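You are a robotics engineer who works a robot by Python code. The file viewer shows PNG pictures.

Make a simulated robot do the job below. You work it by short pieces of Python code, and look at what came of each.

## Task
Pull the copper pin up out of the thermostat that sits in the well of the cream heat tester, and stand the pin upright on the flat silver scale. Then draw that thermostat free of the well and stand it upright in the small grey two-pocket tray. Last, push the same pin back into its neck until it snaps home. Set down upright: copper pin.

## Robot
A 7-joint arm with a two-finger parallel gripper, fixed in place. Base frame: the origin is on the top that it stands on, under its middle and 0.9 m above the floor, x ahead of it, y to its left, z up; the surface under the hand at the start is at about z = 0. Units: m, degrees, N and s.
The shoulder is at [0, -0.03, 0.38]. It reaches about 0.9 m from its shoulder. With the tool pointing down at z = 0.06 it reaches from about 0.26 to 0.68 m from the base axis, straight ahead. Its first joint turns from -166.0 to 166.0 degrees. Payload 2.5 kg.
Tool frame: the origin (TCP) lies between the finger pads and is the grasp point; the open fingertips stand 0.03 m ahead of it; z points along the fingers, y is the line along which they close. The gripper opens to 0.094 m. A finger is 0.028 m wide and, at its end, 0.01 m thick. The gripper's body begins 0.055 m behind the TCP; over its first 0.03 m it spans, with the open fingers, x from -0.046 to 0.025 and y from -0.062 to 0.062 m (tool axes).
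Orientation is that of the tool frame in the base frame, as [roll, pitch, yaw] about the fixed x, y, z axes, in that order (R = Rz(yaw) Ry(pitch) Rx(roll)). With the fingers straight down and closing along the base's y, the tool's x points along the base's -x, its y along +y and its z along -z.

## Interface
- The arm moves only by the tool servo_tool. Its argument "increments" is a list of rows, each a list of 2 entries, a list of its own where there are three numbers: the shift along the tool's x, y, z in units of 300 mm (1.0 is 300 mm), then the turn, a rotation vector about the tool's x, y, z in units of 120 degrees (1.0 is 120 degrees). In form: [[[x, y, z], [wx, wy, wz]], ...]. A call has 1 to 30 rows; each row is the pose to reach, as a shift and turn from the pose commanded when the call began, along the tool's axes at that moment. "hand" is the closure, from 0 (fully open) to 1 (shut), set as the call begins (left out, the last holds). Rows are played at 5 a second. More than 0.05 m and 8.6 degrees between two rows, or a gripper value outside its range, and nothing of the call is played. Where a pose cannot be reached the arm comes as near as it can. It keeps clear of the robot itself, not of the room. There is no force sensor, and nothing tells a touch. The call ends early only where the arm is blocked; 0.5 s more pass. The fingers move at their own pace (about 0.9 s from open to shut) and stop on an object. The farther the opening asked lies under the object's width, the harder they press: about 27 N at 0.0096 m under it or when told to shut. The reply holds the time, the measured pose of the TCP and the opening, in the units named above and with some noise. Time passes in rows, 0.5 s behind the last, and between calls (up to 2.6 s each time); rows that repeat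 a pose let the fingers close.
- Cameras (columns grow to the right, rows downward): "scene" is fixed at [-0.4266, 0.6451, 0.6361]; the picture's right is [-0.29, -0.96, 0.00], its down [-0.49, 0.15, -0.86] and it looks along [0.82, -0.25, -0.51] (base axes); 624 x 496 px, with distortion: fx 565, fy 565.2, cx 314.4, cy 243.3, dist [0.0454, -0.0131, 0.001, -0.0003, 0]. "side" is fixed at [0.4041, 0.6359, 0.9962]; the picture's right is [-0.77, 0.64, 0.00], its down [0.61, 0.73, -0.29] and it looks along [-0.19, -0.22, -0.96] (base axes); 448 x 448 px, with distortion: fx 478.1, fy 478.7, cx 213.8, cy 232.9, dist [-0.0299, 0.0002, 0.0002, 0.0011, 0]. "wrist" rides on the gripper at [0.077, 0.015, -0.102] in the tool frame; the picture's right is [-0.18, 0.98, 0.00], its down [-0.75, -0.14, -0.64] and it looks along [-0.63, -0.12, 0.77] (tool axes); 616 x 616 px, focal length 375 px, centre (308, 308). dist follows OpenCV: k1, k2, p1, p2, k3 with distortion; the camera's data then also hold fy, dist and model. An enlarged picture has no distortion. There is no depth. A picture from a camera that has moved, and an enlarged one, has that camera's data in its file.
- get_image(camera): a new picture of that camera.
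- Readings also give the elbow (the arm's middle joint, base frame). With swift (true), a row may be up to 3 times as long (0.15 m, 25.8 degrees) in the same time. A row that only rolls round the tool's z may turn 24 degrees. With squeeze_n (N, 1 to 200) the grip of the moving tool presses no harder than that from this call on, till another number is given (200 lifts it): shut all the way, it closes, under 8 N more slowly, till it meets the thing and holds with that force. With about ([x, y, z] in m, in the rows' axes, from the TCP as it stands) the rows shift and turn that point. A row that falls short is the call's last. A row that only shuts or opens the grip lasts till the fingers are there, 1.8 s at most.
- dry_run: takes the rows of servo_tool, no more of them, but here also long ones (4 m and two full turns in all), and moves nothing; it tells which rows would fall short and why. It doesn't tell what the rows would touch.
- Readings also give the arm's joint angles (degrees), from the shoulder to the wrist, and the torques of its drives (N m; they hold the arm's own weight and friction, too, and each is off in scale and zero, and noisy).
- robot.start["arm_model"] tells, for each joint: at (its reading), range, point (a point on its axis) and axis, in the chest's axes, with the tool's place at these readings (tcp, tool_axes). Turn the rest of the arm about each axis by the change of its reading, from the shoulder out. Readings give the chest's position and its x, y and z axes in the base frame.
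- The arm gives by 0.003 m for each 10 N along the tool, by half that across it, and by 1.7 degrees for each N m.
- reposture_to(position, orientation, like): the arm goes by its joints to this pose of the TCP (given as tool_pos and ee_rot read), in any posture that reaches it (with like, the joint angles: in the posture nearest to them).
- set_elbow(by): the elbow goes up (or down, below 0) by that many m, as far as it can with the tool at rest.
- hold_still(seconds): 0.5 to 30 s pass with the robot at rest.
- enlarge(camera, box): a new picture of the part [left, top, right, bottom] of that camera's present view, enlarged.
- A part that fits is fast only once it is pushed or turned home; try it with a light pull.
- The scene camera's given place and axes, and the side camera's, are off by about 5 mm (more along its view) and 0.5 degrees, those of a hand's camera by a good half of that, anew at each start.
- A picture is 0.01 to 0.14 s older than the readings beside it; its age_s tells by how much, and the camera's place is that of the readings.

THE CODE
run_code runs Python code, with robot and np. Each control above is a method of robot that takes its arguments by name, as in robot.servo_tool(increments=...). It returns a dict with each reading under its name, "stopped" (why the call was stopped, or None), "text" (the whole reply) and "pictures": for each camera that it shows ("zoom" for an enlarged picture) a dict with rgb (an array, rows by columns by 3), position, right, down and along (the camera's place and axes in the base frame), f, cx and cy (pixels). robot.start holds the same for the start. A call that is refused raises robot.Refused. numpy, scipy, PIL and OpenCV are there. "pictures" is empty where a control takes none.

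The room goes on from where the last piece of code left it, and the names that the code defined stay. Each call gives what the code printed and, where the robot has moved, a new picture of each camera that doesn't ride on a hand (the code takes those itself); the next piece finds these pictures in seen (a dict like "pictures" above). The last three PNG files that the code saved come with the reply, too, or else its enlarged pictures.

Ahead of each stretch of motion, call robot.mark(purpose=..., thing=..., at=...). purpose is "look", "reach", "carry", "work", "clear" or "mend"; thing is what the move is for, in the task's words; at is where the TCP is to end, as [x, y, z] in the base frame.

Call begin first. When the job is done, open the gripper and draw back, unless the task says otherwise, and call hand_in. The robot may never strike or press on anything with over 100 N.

Request:
begin()

```text
The code runs in /workdir/runs/start0.
time_s: 0.0
tool_pos: [0.1436, 0.3995, 0.3911]
ee_rot: [-180.0, 0.0, -179.8]
opening: 0.0941
joint angles: [-62.0, 18.4, 11.9, 100.0, -4.2, 62.1, 75.2]
joint torques: [0.87, -18.23, 0.88, -3.92, -0.04, -0.31, 0.34]
elbow: [0.0652, 0.1041, 0.7173]
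chest position: [0.0005, 0.0003, 0.38]
chest axes: [[1.0, 0.0004, 0.0], [-0.0004, 1.0, 0.0], [0.0, 0.0, 1.0]]
at 0 s; pictures: scene, side
```

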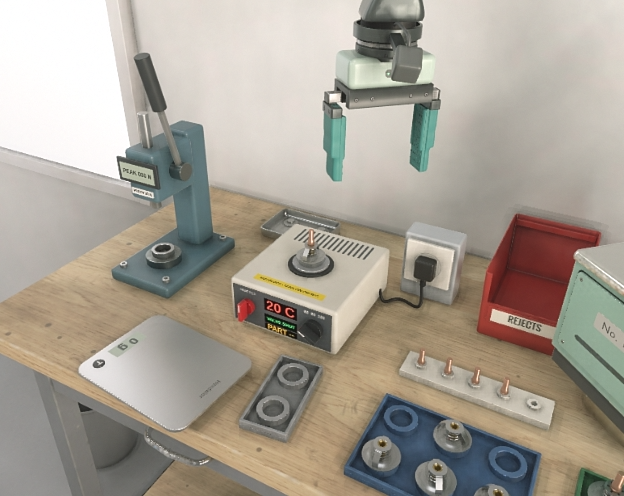

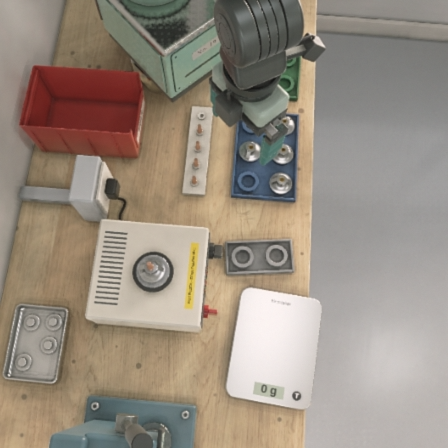

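```python
import json
print(robot.start.keys())
print(robot.start['text'])
print(robot.start['arm_model'])
for k,v in robot.start['pictures'].items():
    print(k,{a:b for a,b in v.items() if a!='rgb'})
from PIL import Image
r=robot.enlarge(camera='scene',box=[260,205,364,309])
print(r['text'])
z1=r['pictures']['zoom']
Image.fromarray(z1['rgb']).save('z1.png')
print({a:b for a,b in z1.items() if a!='rgb'},z1['rgb'].shape)
r=robot.enlarge(camera='side',box=[115,232,190,307])
z2=r['pictures']['zoom']
Image.fromarray(z2['rgb']).save('z2.png')
print({a:b for a,b in z2.items() if a!='rgb'},z2['rgb'].shape)
r=robot.get_image(camera='wrist')
w0=r['pictures']['wrist']
Image.fromarray(w0['rgb']).save('w0.png')
print({a:b for a,b in w0.items() if a!='rgb'},w0['rgb'].shape)
```

```text
dict_keys(['stopped', 'text', 'time_s', 'tool_pos', 'ee_rot', 'opening', 'joint angles', 'joint torques', 'elbow', 'chest position', 'chest axes', 'pictures', 'arm_model'])
time_s: 0.0
tool_pos: [0.1436, 0.3995, 0.3911]
ee_rot: [-180.0, 0.0, -179.8]
opening: 0.0941
joint angles: [-62.0, 18.4, 11.9, 100.0, -4.2, 62.1, 75.2]
joint torques: [0.87, -18.23, 0.88, -3.92, -0.04, -0.31, 0.34]
elbow: [0.0652, 0.1041, 0.7173]
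chest position: [0.0005, 0.0003, 0.38]
chest axes: [[1.0, 0.0004, 0.0], [-0.0004, 1.0, 0.0], [0.0, 0.0, 1.0]]
{'at': [-62.01, 18.43, 11.88, 99.95, -4.23, 62.05, 75.25], 'range': [[-164.0, 164.0], [-84.0, 118.0], [-147.0, 147.0], [2.0, 147.0], [-164.0, 164.0], [-115.0, 115.0], [-172.0, 172.0]], 'point': [[0.0, -0.03, -0.11], [0.0, -0.03, 0.0], [0.0163, 0.0006, 0.1041], [0.0637, 0.1063, 0.3354], [0.0941, 0.2111, 0.3196], [0.1436, 0.3995, 0.2162], [0.1436, 0.3995, 0.1462]], 'axis': [[0.0, 0.0, -1.0], [-0.883, 0.4694, 0.0], [0.1484, 0.2792, 0.9487], [-0.9558, 0.2868, 0.0651], [0.2245, 0.8543, -0.4687], [-0.9672, 0.2541, 0.0], [-0.0001, -0.0001, -1.0]], 'slides': [False, False, False, False, False, False, False], 'tcp': [0.1436, 0.3995, 0.0112], 'tool_axes': [[-1.0, -0.0005, 0.0001], [-0.0005, 1.0, -0.0001], [-0.0001, -0.0001, -1.0]]}
scene {'position': array([-0.4266,  0.6451,  0.6361]), 'right': array([-0.2885, -0.9575,  0.    ]), 'down': array([-0.4924,  0.1484, -0.8576]), 'along': array([ 0.8212, -0.2474, -0.5143]), 'f': 565.0, 'cx': 314.4, 'cy': 243.3, 'fy': 565.2, 'dist': array([ 0.0454, -0.0131,  0.001 , -0.0003,  0.    ]), 'model': 'radial', 'age_s': 0.038}
wrist {'position': array([0.0646, 0.4114, 0.4918]), 'right': array([ 1.834e-01,  9.831e-01, -5.000e-04]), 'down': array([ 0.7531, -0.1402,  0.6429]), 'along': array([ 0.6319, -0.1183, -0.766 ]), 'f': 375.0, 'cx': 308.0, 'cy': 308.0, 'age_s': 0.044}
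side {'position': array([0.4041, 0.6359, 0.9962]), 'right': array([-0.7672,  0.6415,  0.    ]), 'down': array([ 0.6138,  0.734 , -0.2906]), 'along': array([-0.1864, -0.223 , -0.9568]), 'f': 478.1, 'cx': 213.8, 'cy': 232.9, 'fy': 478.7, 'dist': array([-0.0299,  0.0002,  0.0002,  0.0011,  0.    ]), 'model': 'radial', 'age_s': 0.028}
4.78 times; it has an f, cx and cy of its own
{'position': array([-0.4266,  0.6451,  0.6361]), 'right': array([-0.2885, -0.9575,  0.    ]), 'down': array([-0.4924,  0.1484, -0.8576]), 'along': array([ 0.8212, -0.2474, -0.5143]), 'f': 2699.9, 'cx': 323.3, 'cy': 183.0, 'age_s': 0.038} (497, 624, 3)
{'position': array([0.4041, 0.6359, 0.9962]), 'right': array([-0.7672,  0.6415,  0.    ]), 'down': array([ 0.6138,  0.734 , -0.2906]), 'along': array([-0.1864, -0.223 , -0.9568]), 'f': 2845.4, 'cx': 589.7, 'cy': 6.0, 'age_s': 0.028} (448, 448, 3)
{'position': array([0.0646, 0.4114, 0.4918]), 'right': array([ 1.834e-01,  9.831e-01, -5.000e-04]), 'down': array([ 0.7531, -0.1402,  0.6429]), 'along': array([ 0.6319, -0.1183, -0.766 ]), 'f': 375.0, 'cx': 308.0, 'cy': 308.0, 'age_s': 0.044} (616, 616, 3)
at 0 s; pictures: z1.png, z2.png, w0.png
```

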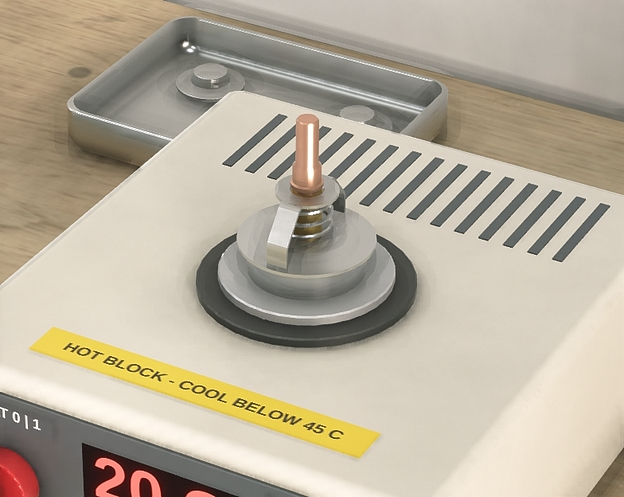

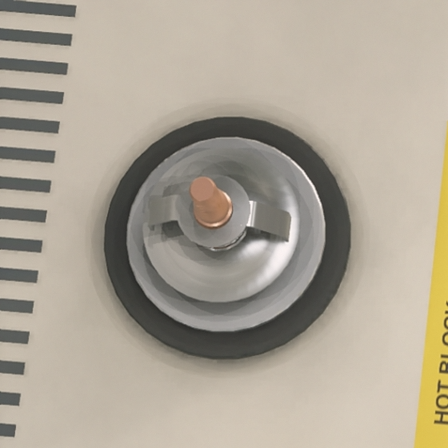

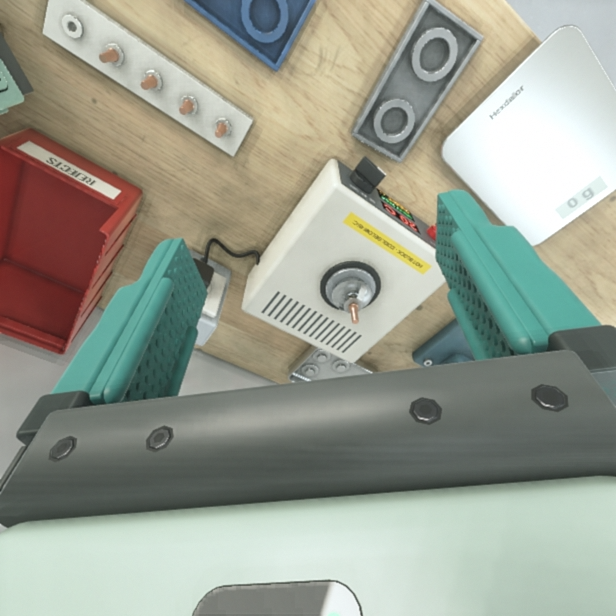

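```python
import cv2
def zoom(cam,box,name=None):
    r=robot.enlarge(camera=cam,box=box)
    z=r['pictures']['zoom']
    if name: Image.fromarray(z['rgb']).save(name)
    return z
za=zoom('scene',[360,410,464,493],'za.png')
zb=zoom('scene',[400,335,504,418],'zb.png')
zc=zoom('scene',[230,350,334,445],'zc.png')
```

```text
at 0 s; pictures: za.png, zb.png, zc.png
```

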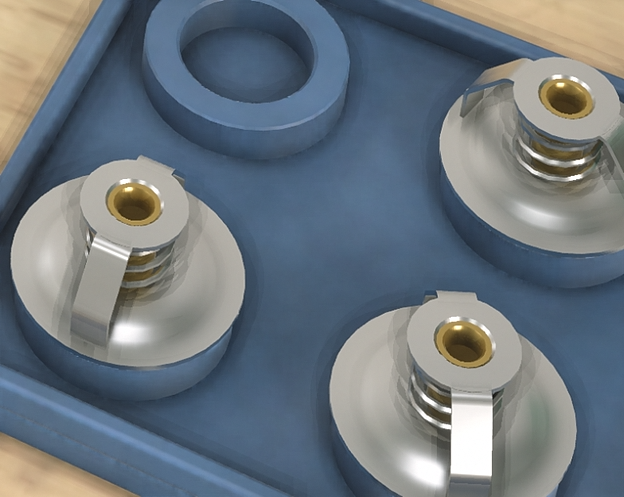

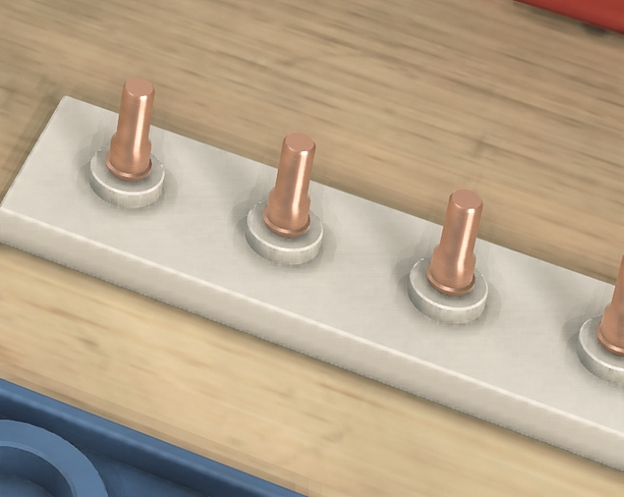

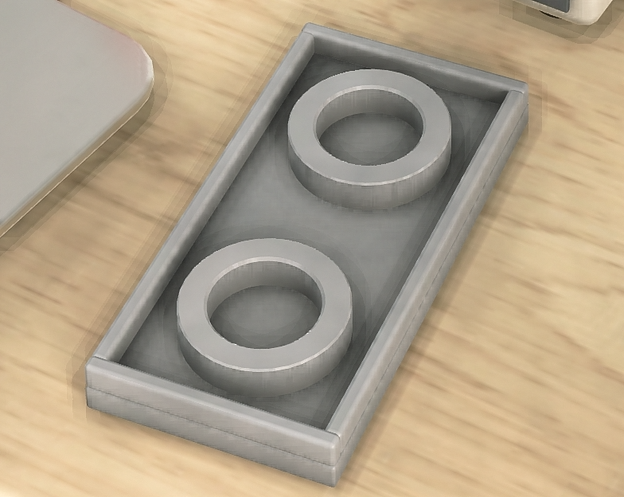

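```python
zd=zoom('wrist',[300,240,403,343],'zd.png')
ze=zoom('wrist',[340,10,490,160],'ze.png')
zf=zoom('wrist',[50,0,250,160],'zf.png')
for z in (zd,ze,zf): print({a:b for a,b in z.items() if a!='rgb'},z['rgb'].shape)
```

```text
{'position': array([0.0646, 0.4114, 0.4918]), 'right': array([ 1.834e-01,  9.831e-01, -5.000e-04]), 'down': array([ 0.7531, -0.1402,  0.6429]), 'along': array([ 0.6319, -0.1183, -0.766 ]), 'f': 2242.9, 'cx': 47.8, 'cy': 406.7, 'age_s': 0.044} (616, 616, 3)
{'position': array([0.0646, 0.4114, 0.4918]), 'right': array([ 1.834e-01,  9.831e-01, -5.000e-04]), 'down': array([ 0.7531, -0.1402,  0.6429]), 'along': array([ 0.6319, -0.1183, -0.766 ]), 'f': 1540.1, 'cx': -131.4, 'cy': 1223.8, 'age_s': 0.044} (616, 616, 3)
{'position': array([0.0646, 0.4114, 0.4918]), 'right': array([ 1.834e-01,  9.831e-01, -5.000e-04]), 'down': array([ 0.7531, -0.1402,  0.6429]), 'along': array([ 0.6319, -0.1183, -0.766 ]), 'f': 1155.1, 'cx': 794.6, 'cy': 948.6, 'age_s': 0.044} (616, 616, 3)
at 0 s; pictures: zd.png, ze.png, zf.png
```

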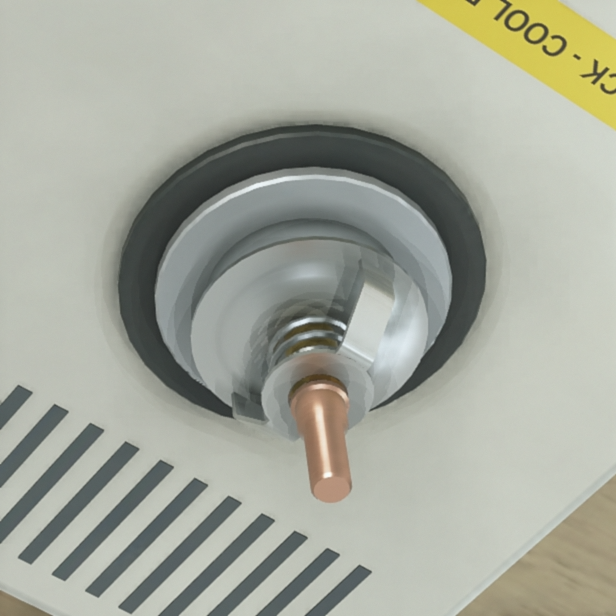

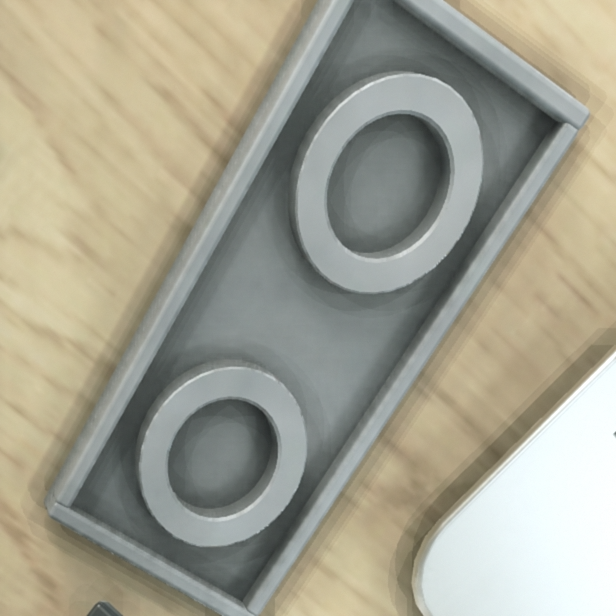

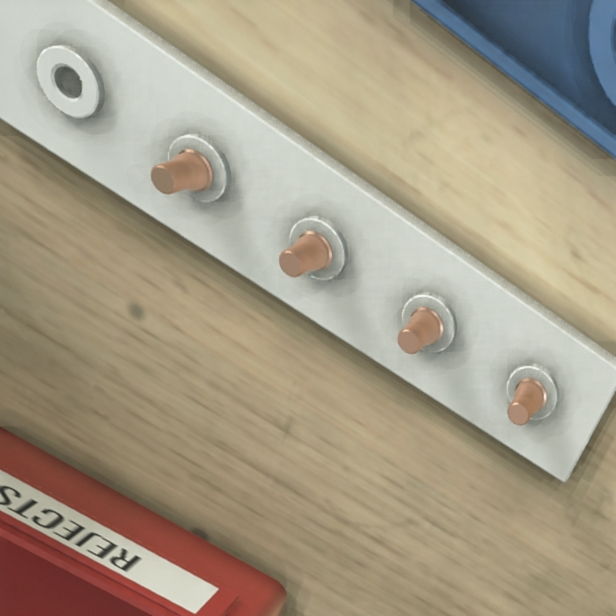

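```python
from scipy.spatial.transform import Rotation as Rot
from scipy.optimize import least_squares
np.set_printoptions(precision=4,suppress=True,linewidth=150)
def Rc(c):
    M=np.array([c['right'],c['down'],c['along']],float)
    u,s,vt=np.linalg.svd(M); return u@vt
def ray(c,uv):
    fx=c['f'];fy=c.get('fy',fx)
    if 'dist' in c:
        K=np.array([[fx,0,c['cx']],[0,fy,c['cy']],[0,0,1]])
        x,y=cv2.undistortPoints(np.array([[uv]],float),K,np.array(c['dist'],float))[0,0]
    else:
        x=(uv[0]-c['cx'])/fx;y=(uv[1]-c['cy'])/fy
    d=Rc(c).T@np.array([x,y,1]);return np.array(c['position'],float),d/np.linalg.norm(d)
def proj(c,P):
    P=np.atleast_2d(P)
    Q=(P-c['position'])@Rc(c).T
    fx=c['f'];fy=c.get('fy',fx)
    if 'dist' in c:
        K=np.array([[fx,0,c['cx']],[0,fy,c['cy']],[0,0,1]])
        return cv2.projectPoints(Q,np.zeros(3),np.zeros(3),K,np.array(c['dist'],float))[0][:,0]
    return np.c_[Q[:,0]/Q[:,2]*fx+c['cx'],Q[:,1]/Q[:,2]*fy+c['cy']]
def tri(obs):
    A=np.zeros((3,3));b=np.zeros(3);rs=[]
    for c,uv in obs:
        o,d=ray(c,uv);M=np.eye(3)-np.outer(d,d);A+=M;b+=M@o;rs.append((o,M))
    P=np.linalg.solve(A,b)
    return P,np.array([np.linalg.norm(M@(P-o)) for o,M in rs])
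def onz(c,uv,z):
    o,d=ray(c,uv);return o+d*(z-o[2])/d[2]
S0=robot.start['pictures']['scene'];D0=robot.start['pictures']['side']
print('pin top',tri([(z1,(307.5,119)),(z2,(202.5,189)),(zd,(331,488))]))
print('neck',tri([(z1,(306.5,190)),(z2,(214,212)),(zd,(318,392))]))
print('flange',tri([(z1,(306.5,240)),(z2,(221,225)),(zd,(309,335))]))
print('well ring',tri([(z1,(306.5,270)),(z2,(226,234)),(zd,(303,296))]))
print('pocket near',tri([(zc,(369.5,126)),(D0,(242,257)),(ze,(222,457))]))
print('pocket far',tri([(zc,(265,304)),(D0,(276.5,255.5)),(ze,(390,184))]))
zg=zoom('side',[215,215,305,305],'zg.png')
zh=zoom('scene',[70,300,260,445],'zh.png')
zi=zoom('side',[205,280,340,415],'zi.png')
```

```text
pin top (array([0.3673, 0.4117, 0.1647]), array([0.0013, 0.0006, 0.0016]))
neck (array([0.3676, 0.4118, 0.1351]), array([0.0015, 0.0007, 0.0019]))
flange (array([0.3679, 0.4116, 0.1145]), array([0.0009, 0.0006, 0.0012]))
well ring (array([0.3678, 0.4116, 0.1014]), array([0.0012, 0.0007, 0.0015]))
pocket near (array([0.1993, 0.4887, 0.0142]), array([0.0024, 0.0032, 0.0032]))
pocket far (array([0.1412, 0.5335, 0.0152]), array([0.0024, 0.0035, 0.003 ]))
at 0 s; pictures: zg.png, zh.png, zi.png
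```

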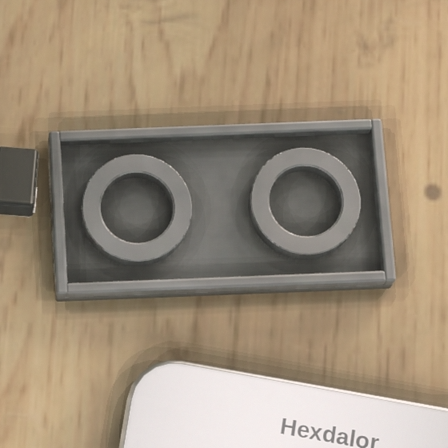

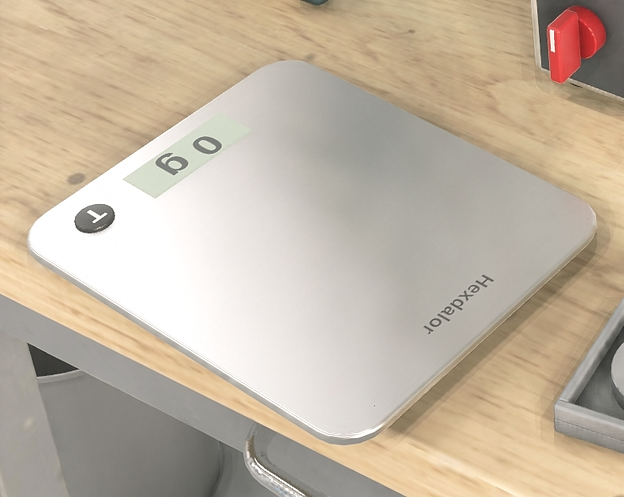

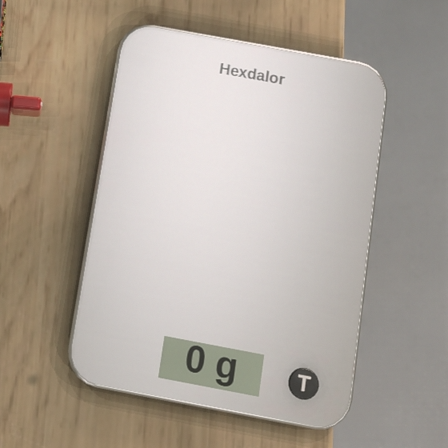

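```python
print('T',tri([(zh,(95,216)),(zi,(303.5,383))]))
for a,b,c in [((123,180),(260,395),None),((156,198),(264,354),None),((251,130),(164,336),None),((220,113),(159,378),None)]:
    print('disp',tri([(zh,a),(zi,b)]))
print('Hex', tri([(zh,(458,305)),(zi,(252,74)),(w0,(507,102))]))
for uv in [(125,22),(392,68),(347,435),(66,382),(232,222)]:
    print(uv,onz(zi,uv,0.012))
def size(c,px,P): 
    Q=Rc(c)@(np.array(P)-c['position']); return px*Q[2]/c['f']
P=[0.3675,0.4117,0.15]
print('pin top d',size(z1,22,[0.3675,0.4117,0.165]),size(zd,39,[0.3675,0.4117,0.165]),'collar',size(zd,58,[0.3675,0.4117,0.137]),'neck',size(zd,113,[0.3675,0.4117,0.135]),'flange',size(zd,236,[0.3675,0.4117,0.1145]))
print('pocket od,id',size(zg,109,[0.2,0.489,0.014]),size(zg,73,[0.2,0.489,0.014]))
a=onz(z2,(290,226),0.120);b=onz(z2,(147,210),0.120);print(a,b,np.degrees(np.arctan2(*(a-b)[[1,0]])))
a=onz(z2,(252,215),0.134);b=onz(z2,(177,207),0.134);print(a,b,np.degrees(np.arctan2(*(a-b)[[1,0]])))
zj=zoom('scene',[283,220,341,282],'zj.png')
zk=zoom('wrist',[330,280,380,330],'zk.png')
zl=zoom('side',[230,130,305,205],'zl.png')
```

```text
T (array([0.3023, 0.7687, 0.024 ]), array([0.0048, 0.0048]))
disp (array([0.3262, 0.757 , 0.0228]), array([0.0043, 0.0043]))
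disp (array([0.309 , 0.7418, 0.0223]), array([0.0044, 0.0044]))
disp (array([0.3476, 0.6963, 0.022 ]), array([0.0042, 0.0042]))
disp (array([0.3653, 0.7113, 0.0223]), array([0.0035, 0.0035]))
Hex (array([0.201 , 0.6144, 0.0177]), array([0.0033, 0.0042, 0.0028]))
(125, 22) [0.2411 0.5348 0.012 ]
(392, 68) [0.132  0.6639 0.012 ]
(347, 435) [0.3015 0.803  0.012 ]
(66, 382) [0.4087 0.675  0.012 ]
(232, 222) [0.2717 0.6694 0.012 ]
pin top d 0.007758189799776792 0.007680122248538199 collar 0.01197634066902305 neck 0.023410397837212625 flange 0.05054476199220755
pocket od,id 0.04632488040369534 0.03102491990339229
[0.3521 0.4267 0.12  ] [0.3834 0.3938 0.12  ] 133.60245035021362
[0.3598 0.4198 0.134 ] [0.3761 0.4029 0.134 ] 133.89770728601874
at 0 s; pictures: zj.png, zk.png, zl.png
```

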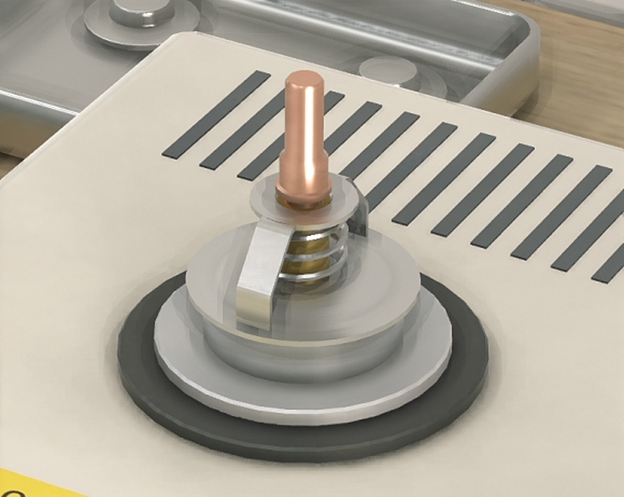

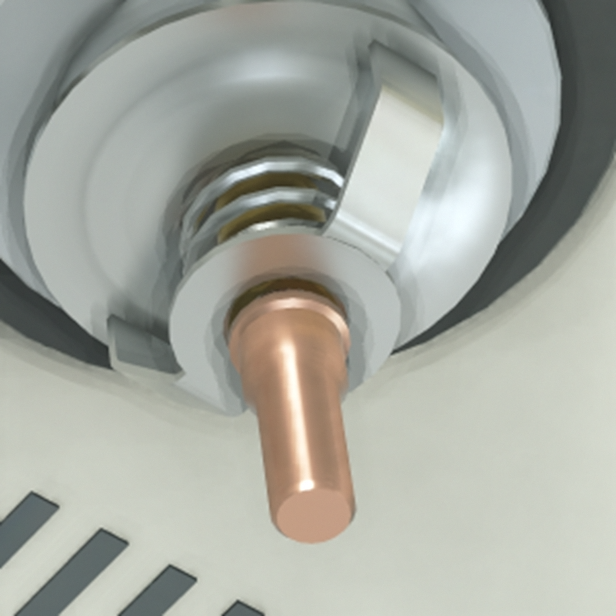

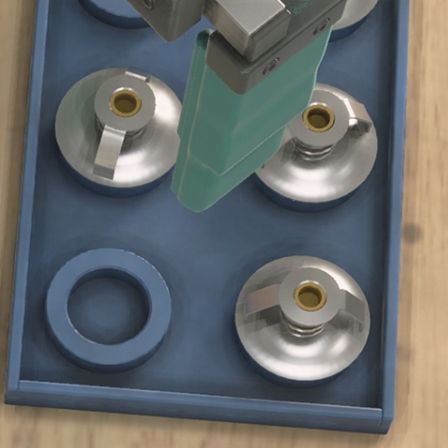

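```python
for i in range(4):
    r=robot.get_image(camera='wrist'); c=r['pictures']['wrist']
    print(r['text'].replace('\n',' | '), c['position'],c['right'],c['along'])
print(r.keys())
def Ryaw(yaw,pitch=0,roll=180): return Rot.from_euler('xyz',[roll,pitch,yaw],degrees=True).as_matrix()
cmdP=np.array([0.1436,0.3995,0.3912]);cmdR=Ryaw(180.03)
def row(P,R,P0=None,R0=None):
    P0=cmdP if P0 is None else P0;R0=cmdR if R0 is None else R0
    return [list(map(float,R0.T@(np.array(P)-P0)/0.3)),list(map(float,np.degrees(Rot.from_matrix(R0.T@R).as_rotvec())/120))]
rows=[row([0.3675,0.4117,0.24],Ryaw(134)),row([0.3675,0.4117,0.175],Ryaw(134)),row([0.3675,0.4117,0.22],Ryaw(134)),row([0.25,0.63,0.2],Ryaw(134)),row([0.25,0.63,0.07],Ryaw(134)),row([0.25,0.63,0.2],Ryaw(134)),row([0.199,0.489,0.05],Ryaw(134)),row([0.141,0.5335,0.05],Ryaw(134))]
print(robot.dry_run(increments=rows)['text'])
```

```text
taken [0.0646 0.4114 0.4918] [ 0.1834  0.9831 -0.0005] [ 0.6319 -0.1183 -0.766 ]
taken [0.0646 0.4114 0.4918] [ 0.1834  0.9831 -0.0005] [ 0.6319 -0.1183 -0.766 ]
taken [0.0646 0.4114 0.4918] [ 0.1834  0.9831 -0.0005] [ 0.6319 -0.1183 -0.766 ]
taken [0.0646 0.4114 0.4918] [ 0.1834  0.9831 -0.0005] [ 0.6319 -0.1183 -0.766 ]
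dict_keys(['stopped', 'text', 'taken', 'pictures'])
would fall short: row 4, 5, 6 (row 4: the arm is stretched; short by 0.016 m and 0.0 degrees; another posture of the arm reaches the last pose)
at 0 s; pictures: scene, side
```

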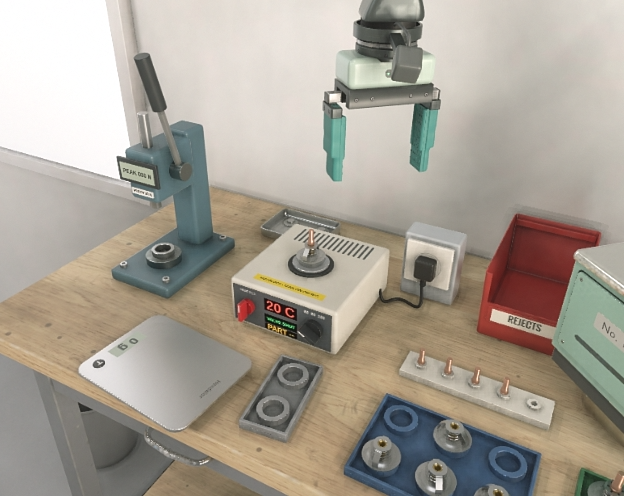

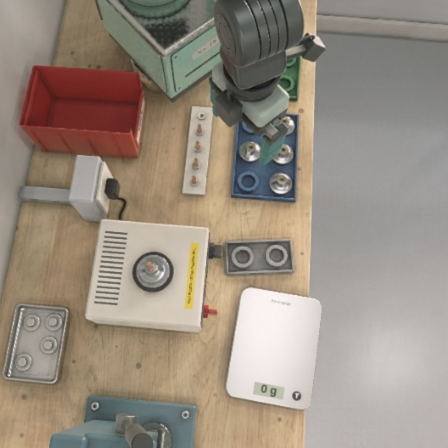

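```python
from scipy.spatial.transform import Slerp
LOG=[]
def smooth(t): return t*t*(3-2*t)
def play(poses,hand=None,**kw):
    global cmdP,cmdR
    rows=[row(P,R) for P,R in poses]
    if hand is not None: kw['hand']=hand
    r=robot.servo_tool(increments=rows,**kw)
    cmdP=np.array(poses[-1][0],float);cmdR=np.array(poses[-1][1])
    LOG.append(dict(r=r,P=cmdP.copy(),R=cmdR.copy()))
    print(r['text']);print('cmd',cmdP,Rot.from_matrix(cmdR).as_euler('xyz',degrees=True),'stopped',r['stopped'])
    return r
def line(P,R,n,P0=None,R0=None,prof=smooth):
    P0=cmdP if P0 is None else np.array(P0);R0=cmdR if R0 is None else R0
    sl=Slerp([0,1],Rot.from_matrix([R0,R]))
    return [(P0+(np.array(P)-P0)*prof((i+1)/n),sl(min(1,prof((i+1)/n))).as_matrix()) for i in range(n)]
def bez(pts,R,n,R0=None,prof=smooth):
    R0=cmdR if R0 is None else R0
    pts=[np.array(p,float) for p in pts]
    def B(t):
        q=pts
        while len(q)>1: q=[a*(1-t)+b*t for a,b in zip(q[:-1],q[1:])]
        return q[0]
    ts=np.linspace(0,1,400);C=np.array([B(t) for t in ts]);s=np.r_[0,np.cumsum(np.linalg.norm(np.diff(C,axis=0),axis=1))];s/=s[-1]
    sl=Slerp([0,1],Rot.from_matrix([R0,R]))
    return [(B(np.interp(prof((i+1)/n),s,ts)),sl(min(1,prof((i+1)/n))).as_matrix()) for i in range(n)]
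RG=Ryaw(134)
T=[0.3675,0.4117,0.225]
robot.mark(purpose='reach',thing='copper pin',at=[0.3675,0.4117,0.178])
r=play(bez([cmdP,[0.34,0.410,0.33],T],RG,11),hand=0.65)
print(r['pictures'].keys())
def wpic(name=None):
    c=robot.get_image(camera='wrist')['pictures']['wrist']
    if name: Image.fromarray(c['rgb']).save(name)
    return c
def info(c): return {a:b for a,b in c.items() if a!='rgb'}
w1=wpic('w1.png');print(info(w1))
print('cam in tool',cmdR.T@(w1['position']-cmdP))
```

```text
time_s: 2.6
tool_pos: [0.3664, 0.4136, 0.2243]
ee_rot: [-179.8, 0.1, 134.1]
opening: 0.0326
joint angles: [-51.7, 47.8, -2.1, 79.8, 1.9, 52.6, 95.1]
joint torques: [0.97, -28.21, 0.4, -3.61, -0.05, -0.34, 0.31]
elbow: [0.1877, 0.2039, 0.5983]
joints allow a turn about the tool's z of: [110.0, -310.0]
chest position: [0.0005, 0.0003, 0.38]
chest axes: [[1.0, 0.0, 0.0], [0.0, 1.0, 0.0], [0.0, 0.0, 1.0]]
cmd [0.3675 0.4117 0.225 ] [180.   0. 134.] stopped None
dict_keys([])
{'position': array([0.3226, 0.4781, 0.325 ]), 'right': array([ 0.8348,  0.5507, -0.0025]), 'down': array([ 0.4225, -0.6374,  0.6444]), 'along': array([ 0.3532, -0.539 , -0.7647]), 'f': 375.0, 'cx': 308.0, 'cy': 308.0, 'age_s': 0.019}
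cam in tool [ 0.079   0.0138 -0.1   ]
at 3 s; pictures: scene, side, w1.png
```

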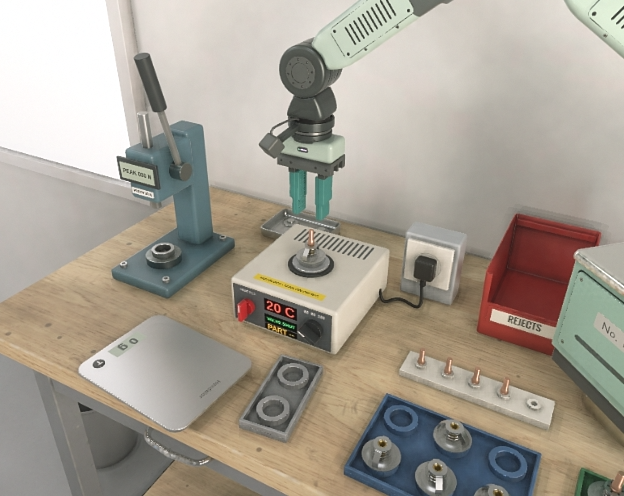

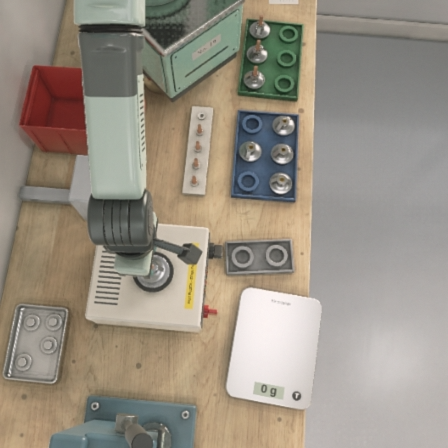

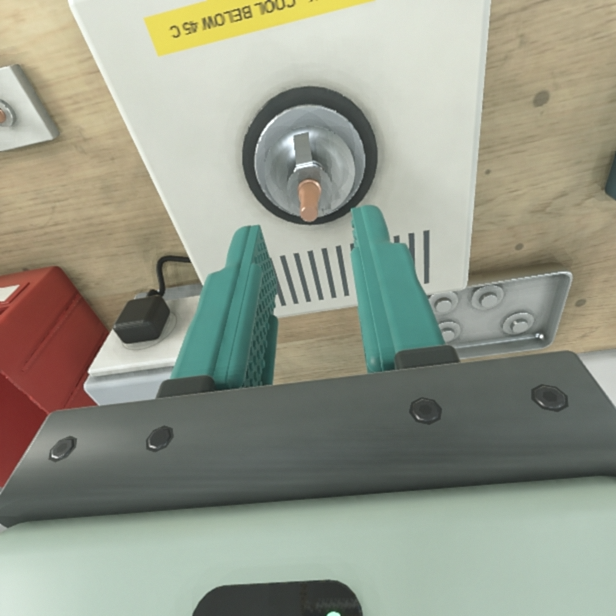

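```python
def meas(r): return np.array(r['tool_pos']),Rot.from_euler('xyz',r['ee_rot'],degrees=True).as_matrix()
P,R=meas(r);print(r['tool_pos'],r['ee_rot'])
print(R.T@(w1['position']-P), Rc(w1)@R)
P,R=meas(robot.start);print(R.T@(w0['position']-P), Rc(w0)@R)
y1=zoom('wrist',[235,80,389,234],'y1.png')
y2=zoom('wrist',[215,185,415,385],'y2.png')
y3=zoom('scene',[255,165,365,285],'y3.png')
for z in (y1,y2,y3): print(info(z))
```

```text
[0.3664, 0.4136, 0.2243] [-179.8, 0.1, 134.1]
[ 0.0766  0.0131 -0.1009] [[-0.1854  0.9827 -0.0006]
 [-0.7529 -0.1424 -0.6426]
 [-0.6315 -0.1187  0.7662]]
[ 0.079   0.0122 -0.1007] [[-0.1868  0.9824  0.0005]
 [-0.7526 -0.1428 -0.6429]
 [-0.6315 -0.1205  0.766 ]]
{'position': array([0.3226, 0.4781, 0.325 ]), 'right': array([ 0.8348,  0.5507, -0.0025]), 'down': array([ 0.4225, -0.6374,  0.6444]), 'along': array([ 0.3532, -0.539 , -0.7647]), 'f': 1500.1, 'cx': 292.0, 'cy': 912.0, 'age_s': 0.019}
{'position': array([0.3226, 0.4781, 0.325 ]), 'right': array([ 0.8348,  0.5507, -0.0025]), 'down': array([ 0.4225, -0.6374,  0.6444]), 'along': array([ 0.3532, -0.539 , -0.7647]), 'f': 1155.1, 'cx': 286.4, 'cy': 378.8, 'age_s': 0.019}
{'position': array([-0.4266,  0.6451,  0.6361]), 'right': array([-0.2885, -0.9575,  0.    ]), 'down': array([-0.4924,  0.1484, -0.8576]), 'along': array([ 0.8212, -0.2474, -0.5143]), 'f': 2339.4, 'cx': 330.0, 'cy': 323.9, 'age_s': 0.013}
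at 3 s; pictures: y1.png, y2.png, y3.png
```

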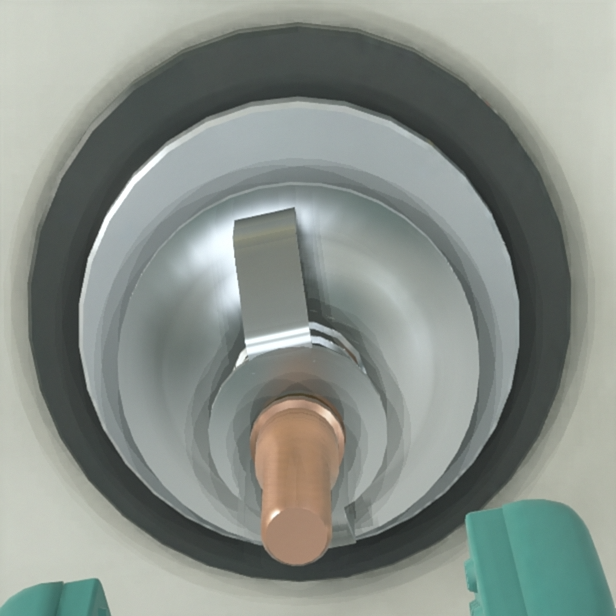

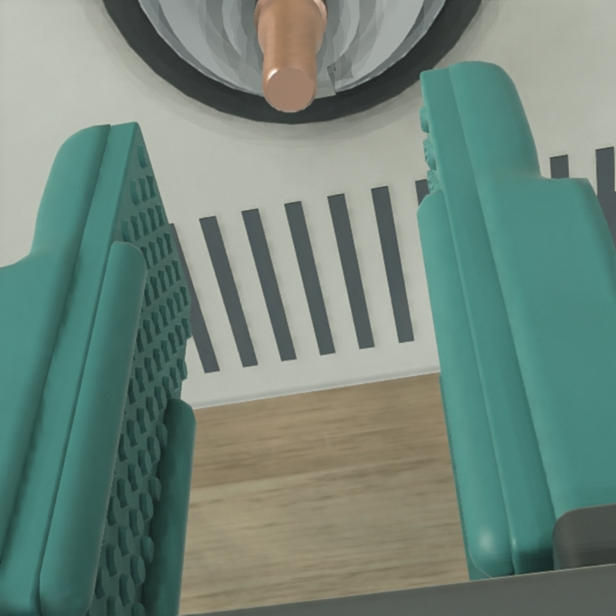

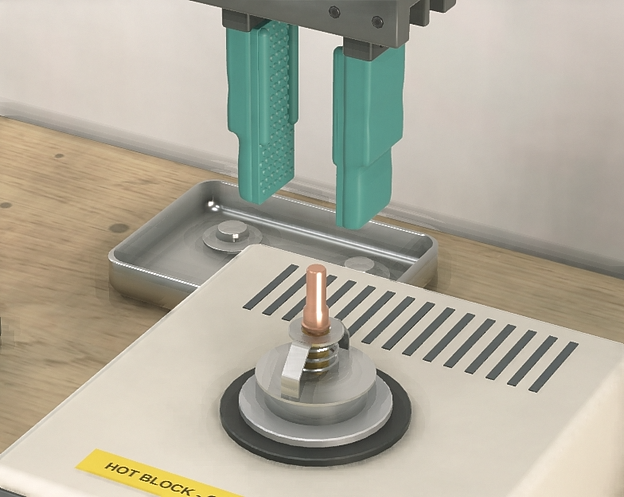

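```python
print('pin top ww',tri([(y1,(295.5,536.5)),(zd,(331,488))]))
print('pin top all',tri([(y1,(295.5,536.5)),(zd,(331,488)),(z1,(307.5,119)),(z2,(202.5,189))]))
print('flange ww',tri([(y1,(298.5,362)),(zd,(309,335))]))
# finger tip corners
Rct=Rc(w0)@Ryaw(180.0)   # camera axes in tool
def tool_cam(c,m=(0.077,0.015,-0.102)):
    d=dict(c);d['position']=np.array(m);d['right'],d['down'],d['along']=Rct;return d
for m in [(0.077,0.015,-0.102),(0.079,0.012,-0.1007)]:
    print(m,onz(tool_cam(y2,m),(137,122),0.03),onz(tool_cam(y2,m),(420,71),0.03),onz(tool_cam(w0,m),(181,238),0.03),onz(tool_cam(w0,m),(439,193),0.03))
y4=zoom('wrist',[225,215,328,318],'y4.png')
y5=zoom('scene',[280,185,344,236],'y5.png')
Image.fromarray(cv2.resize(w0['rgb'][170:370,100:540],None,fx=2.5,fy=2.5,interpolation=cv2.INTER_CUBIC)).save('w0c.png')
```

```text
pin top ww (array([0.3663, 0.4119, 0.1632]), array([0.0002, 0.0002]))
pin top all (array([0.3668, 0.4119, 0.1648]), array([0.0011, 0.0013, 0.0015, 0.0011]))
flange ww (array([0.3659, 0.4129, 0.1139]), array([0.0014, 0.0014]))
(0.077, 0.015, -0.102) [ 0.013  -0.0161  0.03  ] [0.0133 0.0196 0.03  ] [ 0.013  -0.0483  0.03  ] [0.0133 0.0517 0.03  ]
(0.079, 0.012, -0.1007) [ 0.0156 -0.0188  0.03  ] [0.0159 0.0166 0.03  ] [ 0.0157 -0.0507  0.03  ] [0.0159 0.0484 0.03  ]
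at 3 s; pictures: y4.png, y5.png, w0c.png
```

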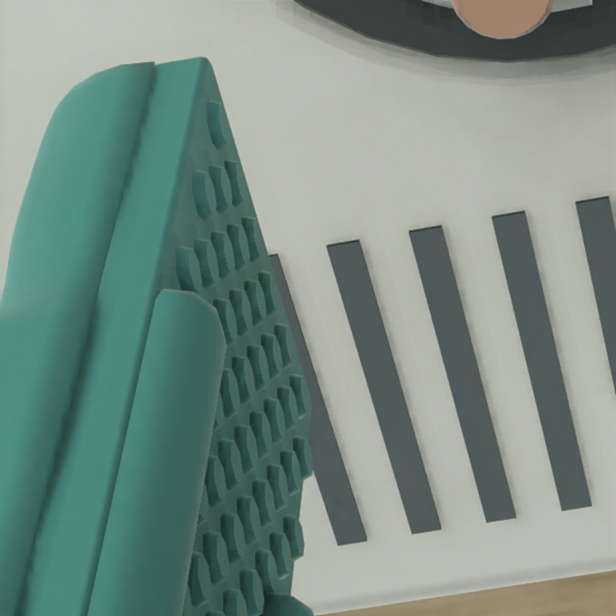

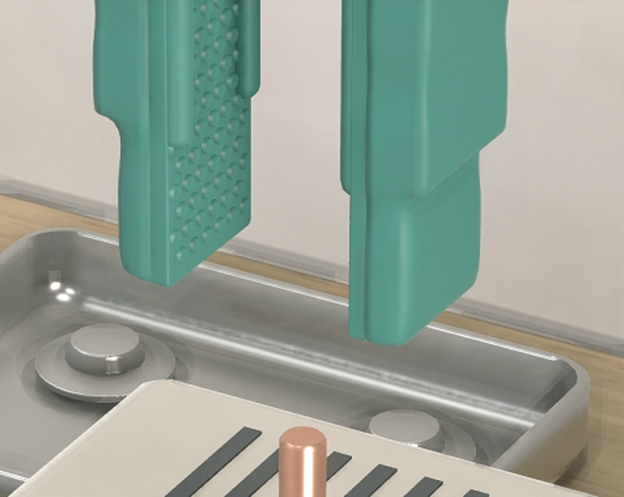

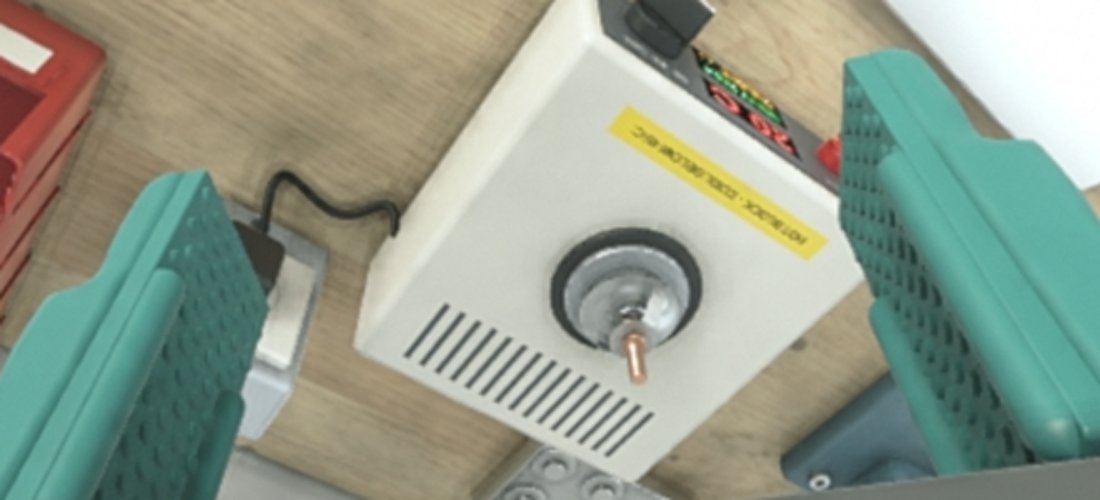

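```python
def up(c,box,name,k):
    l,t,rr,b=box
    im=cv2.resize(c['rgb'][t:b,l:rr],None,fx=k,fy=k,interpolation=cv2.INTER_CUBIC)
    Image.fromarray(im).save(name)
    d=dict(c);d['rgb']=im;d['f']=c['f']*k;d['cx']=(c['cx']-l+0.5)*k-0.5;d['cy']=(c['cy']-t+0.5)*k-0.5
    if 'fy' in c:d['fy']=c['fy']*k
    return d
s1=zoom('scene',[225,215,395,350],'s1.png')
d1=zoom('side',[80,210,225,355],'d1.png')
y6=zoom('wrist',[130,0,460,330],'y6.png')
```

```text
at 3 s; pictures: s1.png, d1.png, y6.png
```

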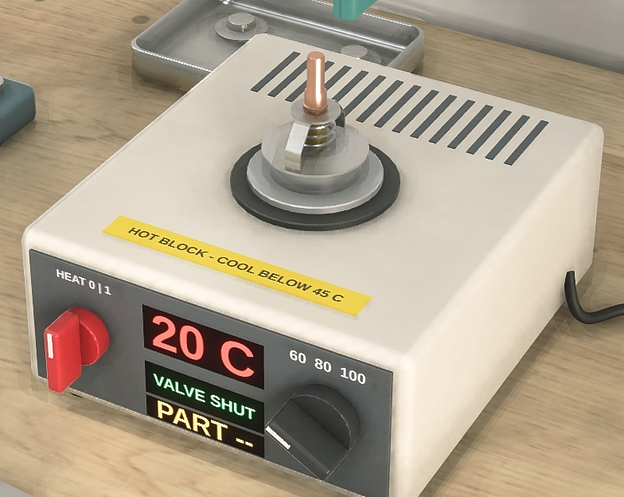

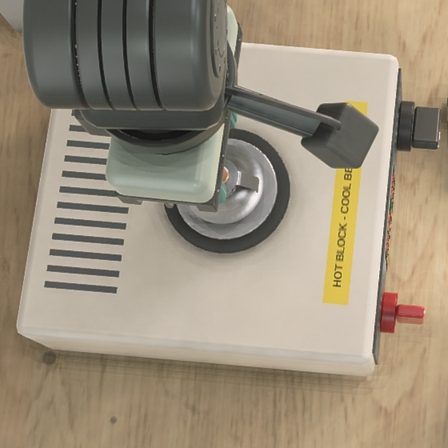

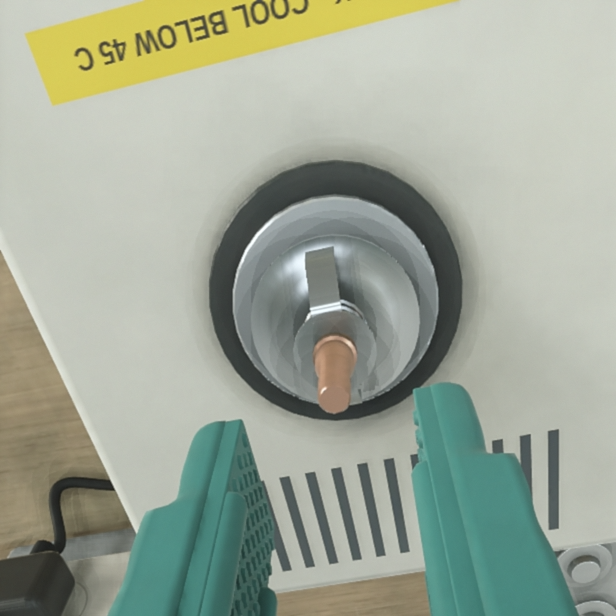

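```python
d2=zoom('side',[160,95,240,205],'d2.png')
y7=zoom('wrist',[420,230,580,390],'y7.png')
w0a=up(w0,[235,150,465,390],'w0a.png',4)
```

```text
at 3 s; pictures: d2.png, y7.png, w0a.png
```

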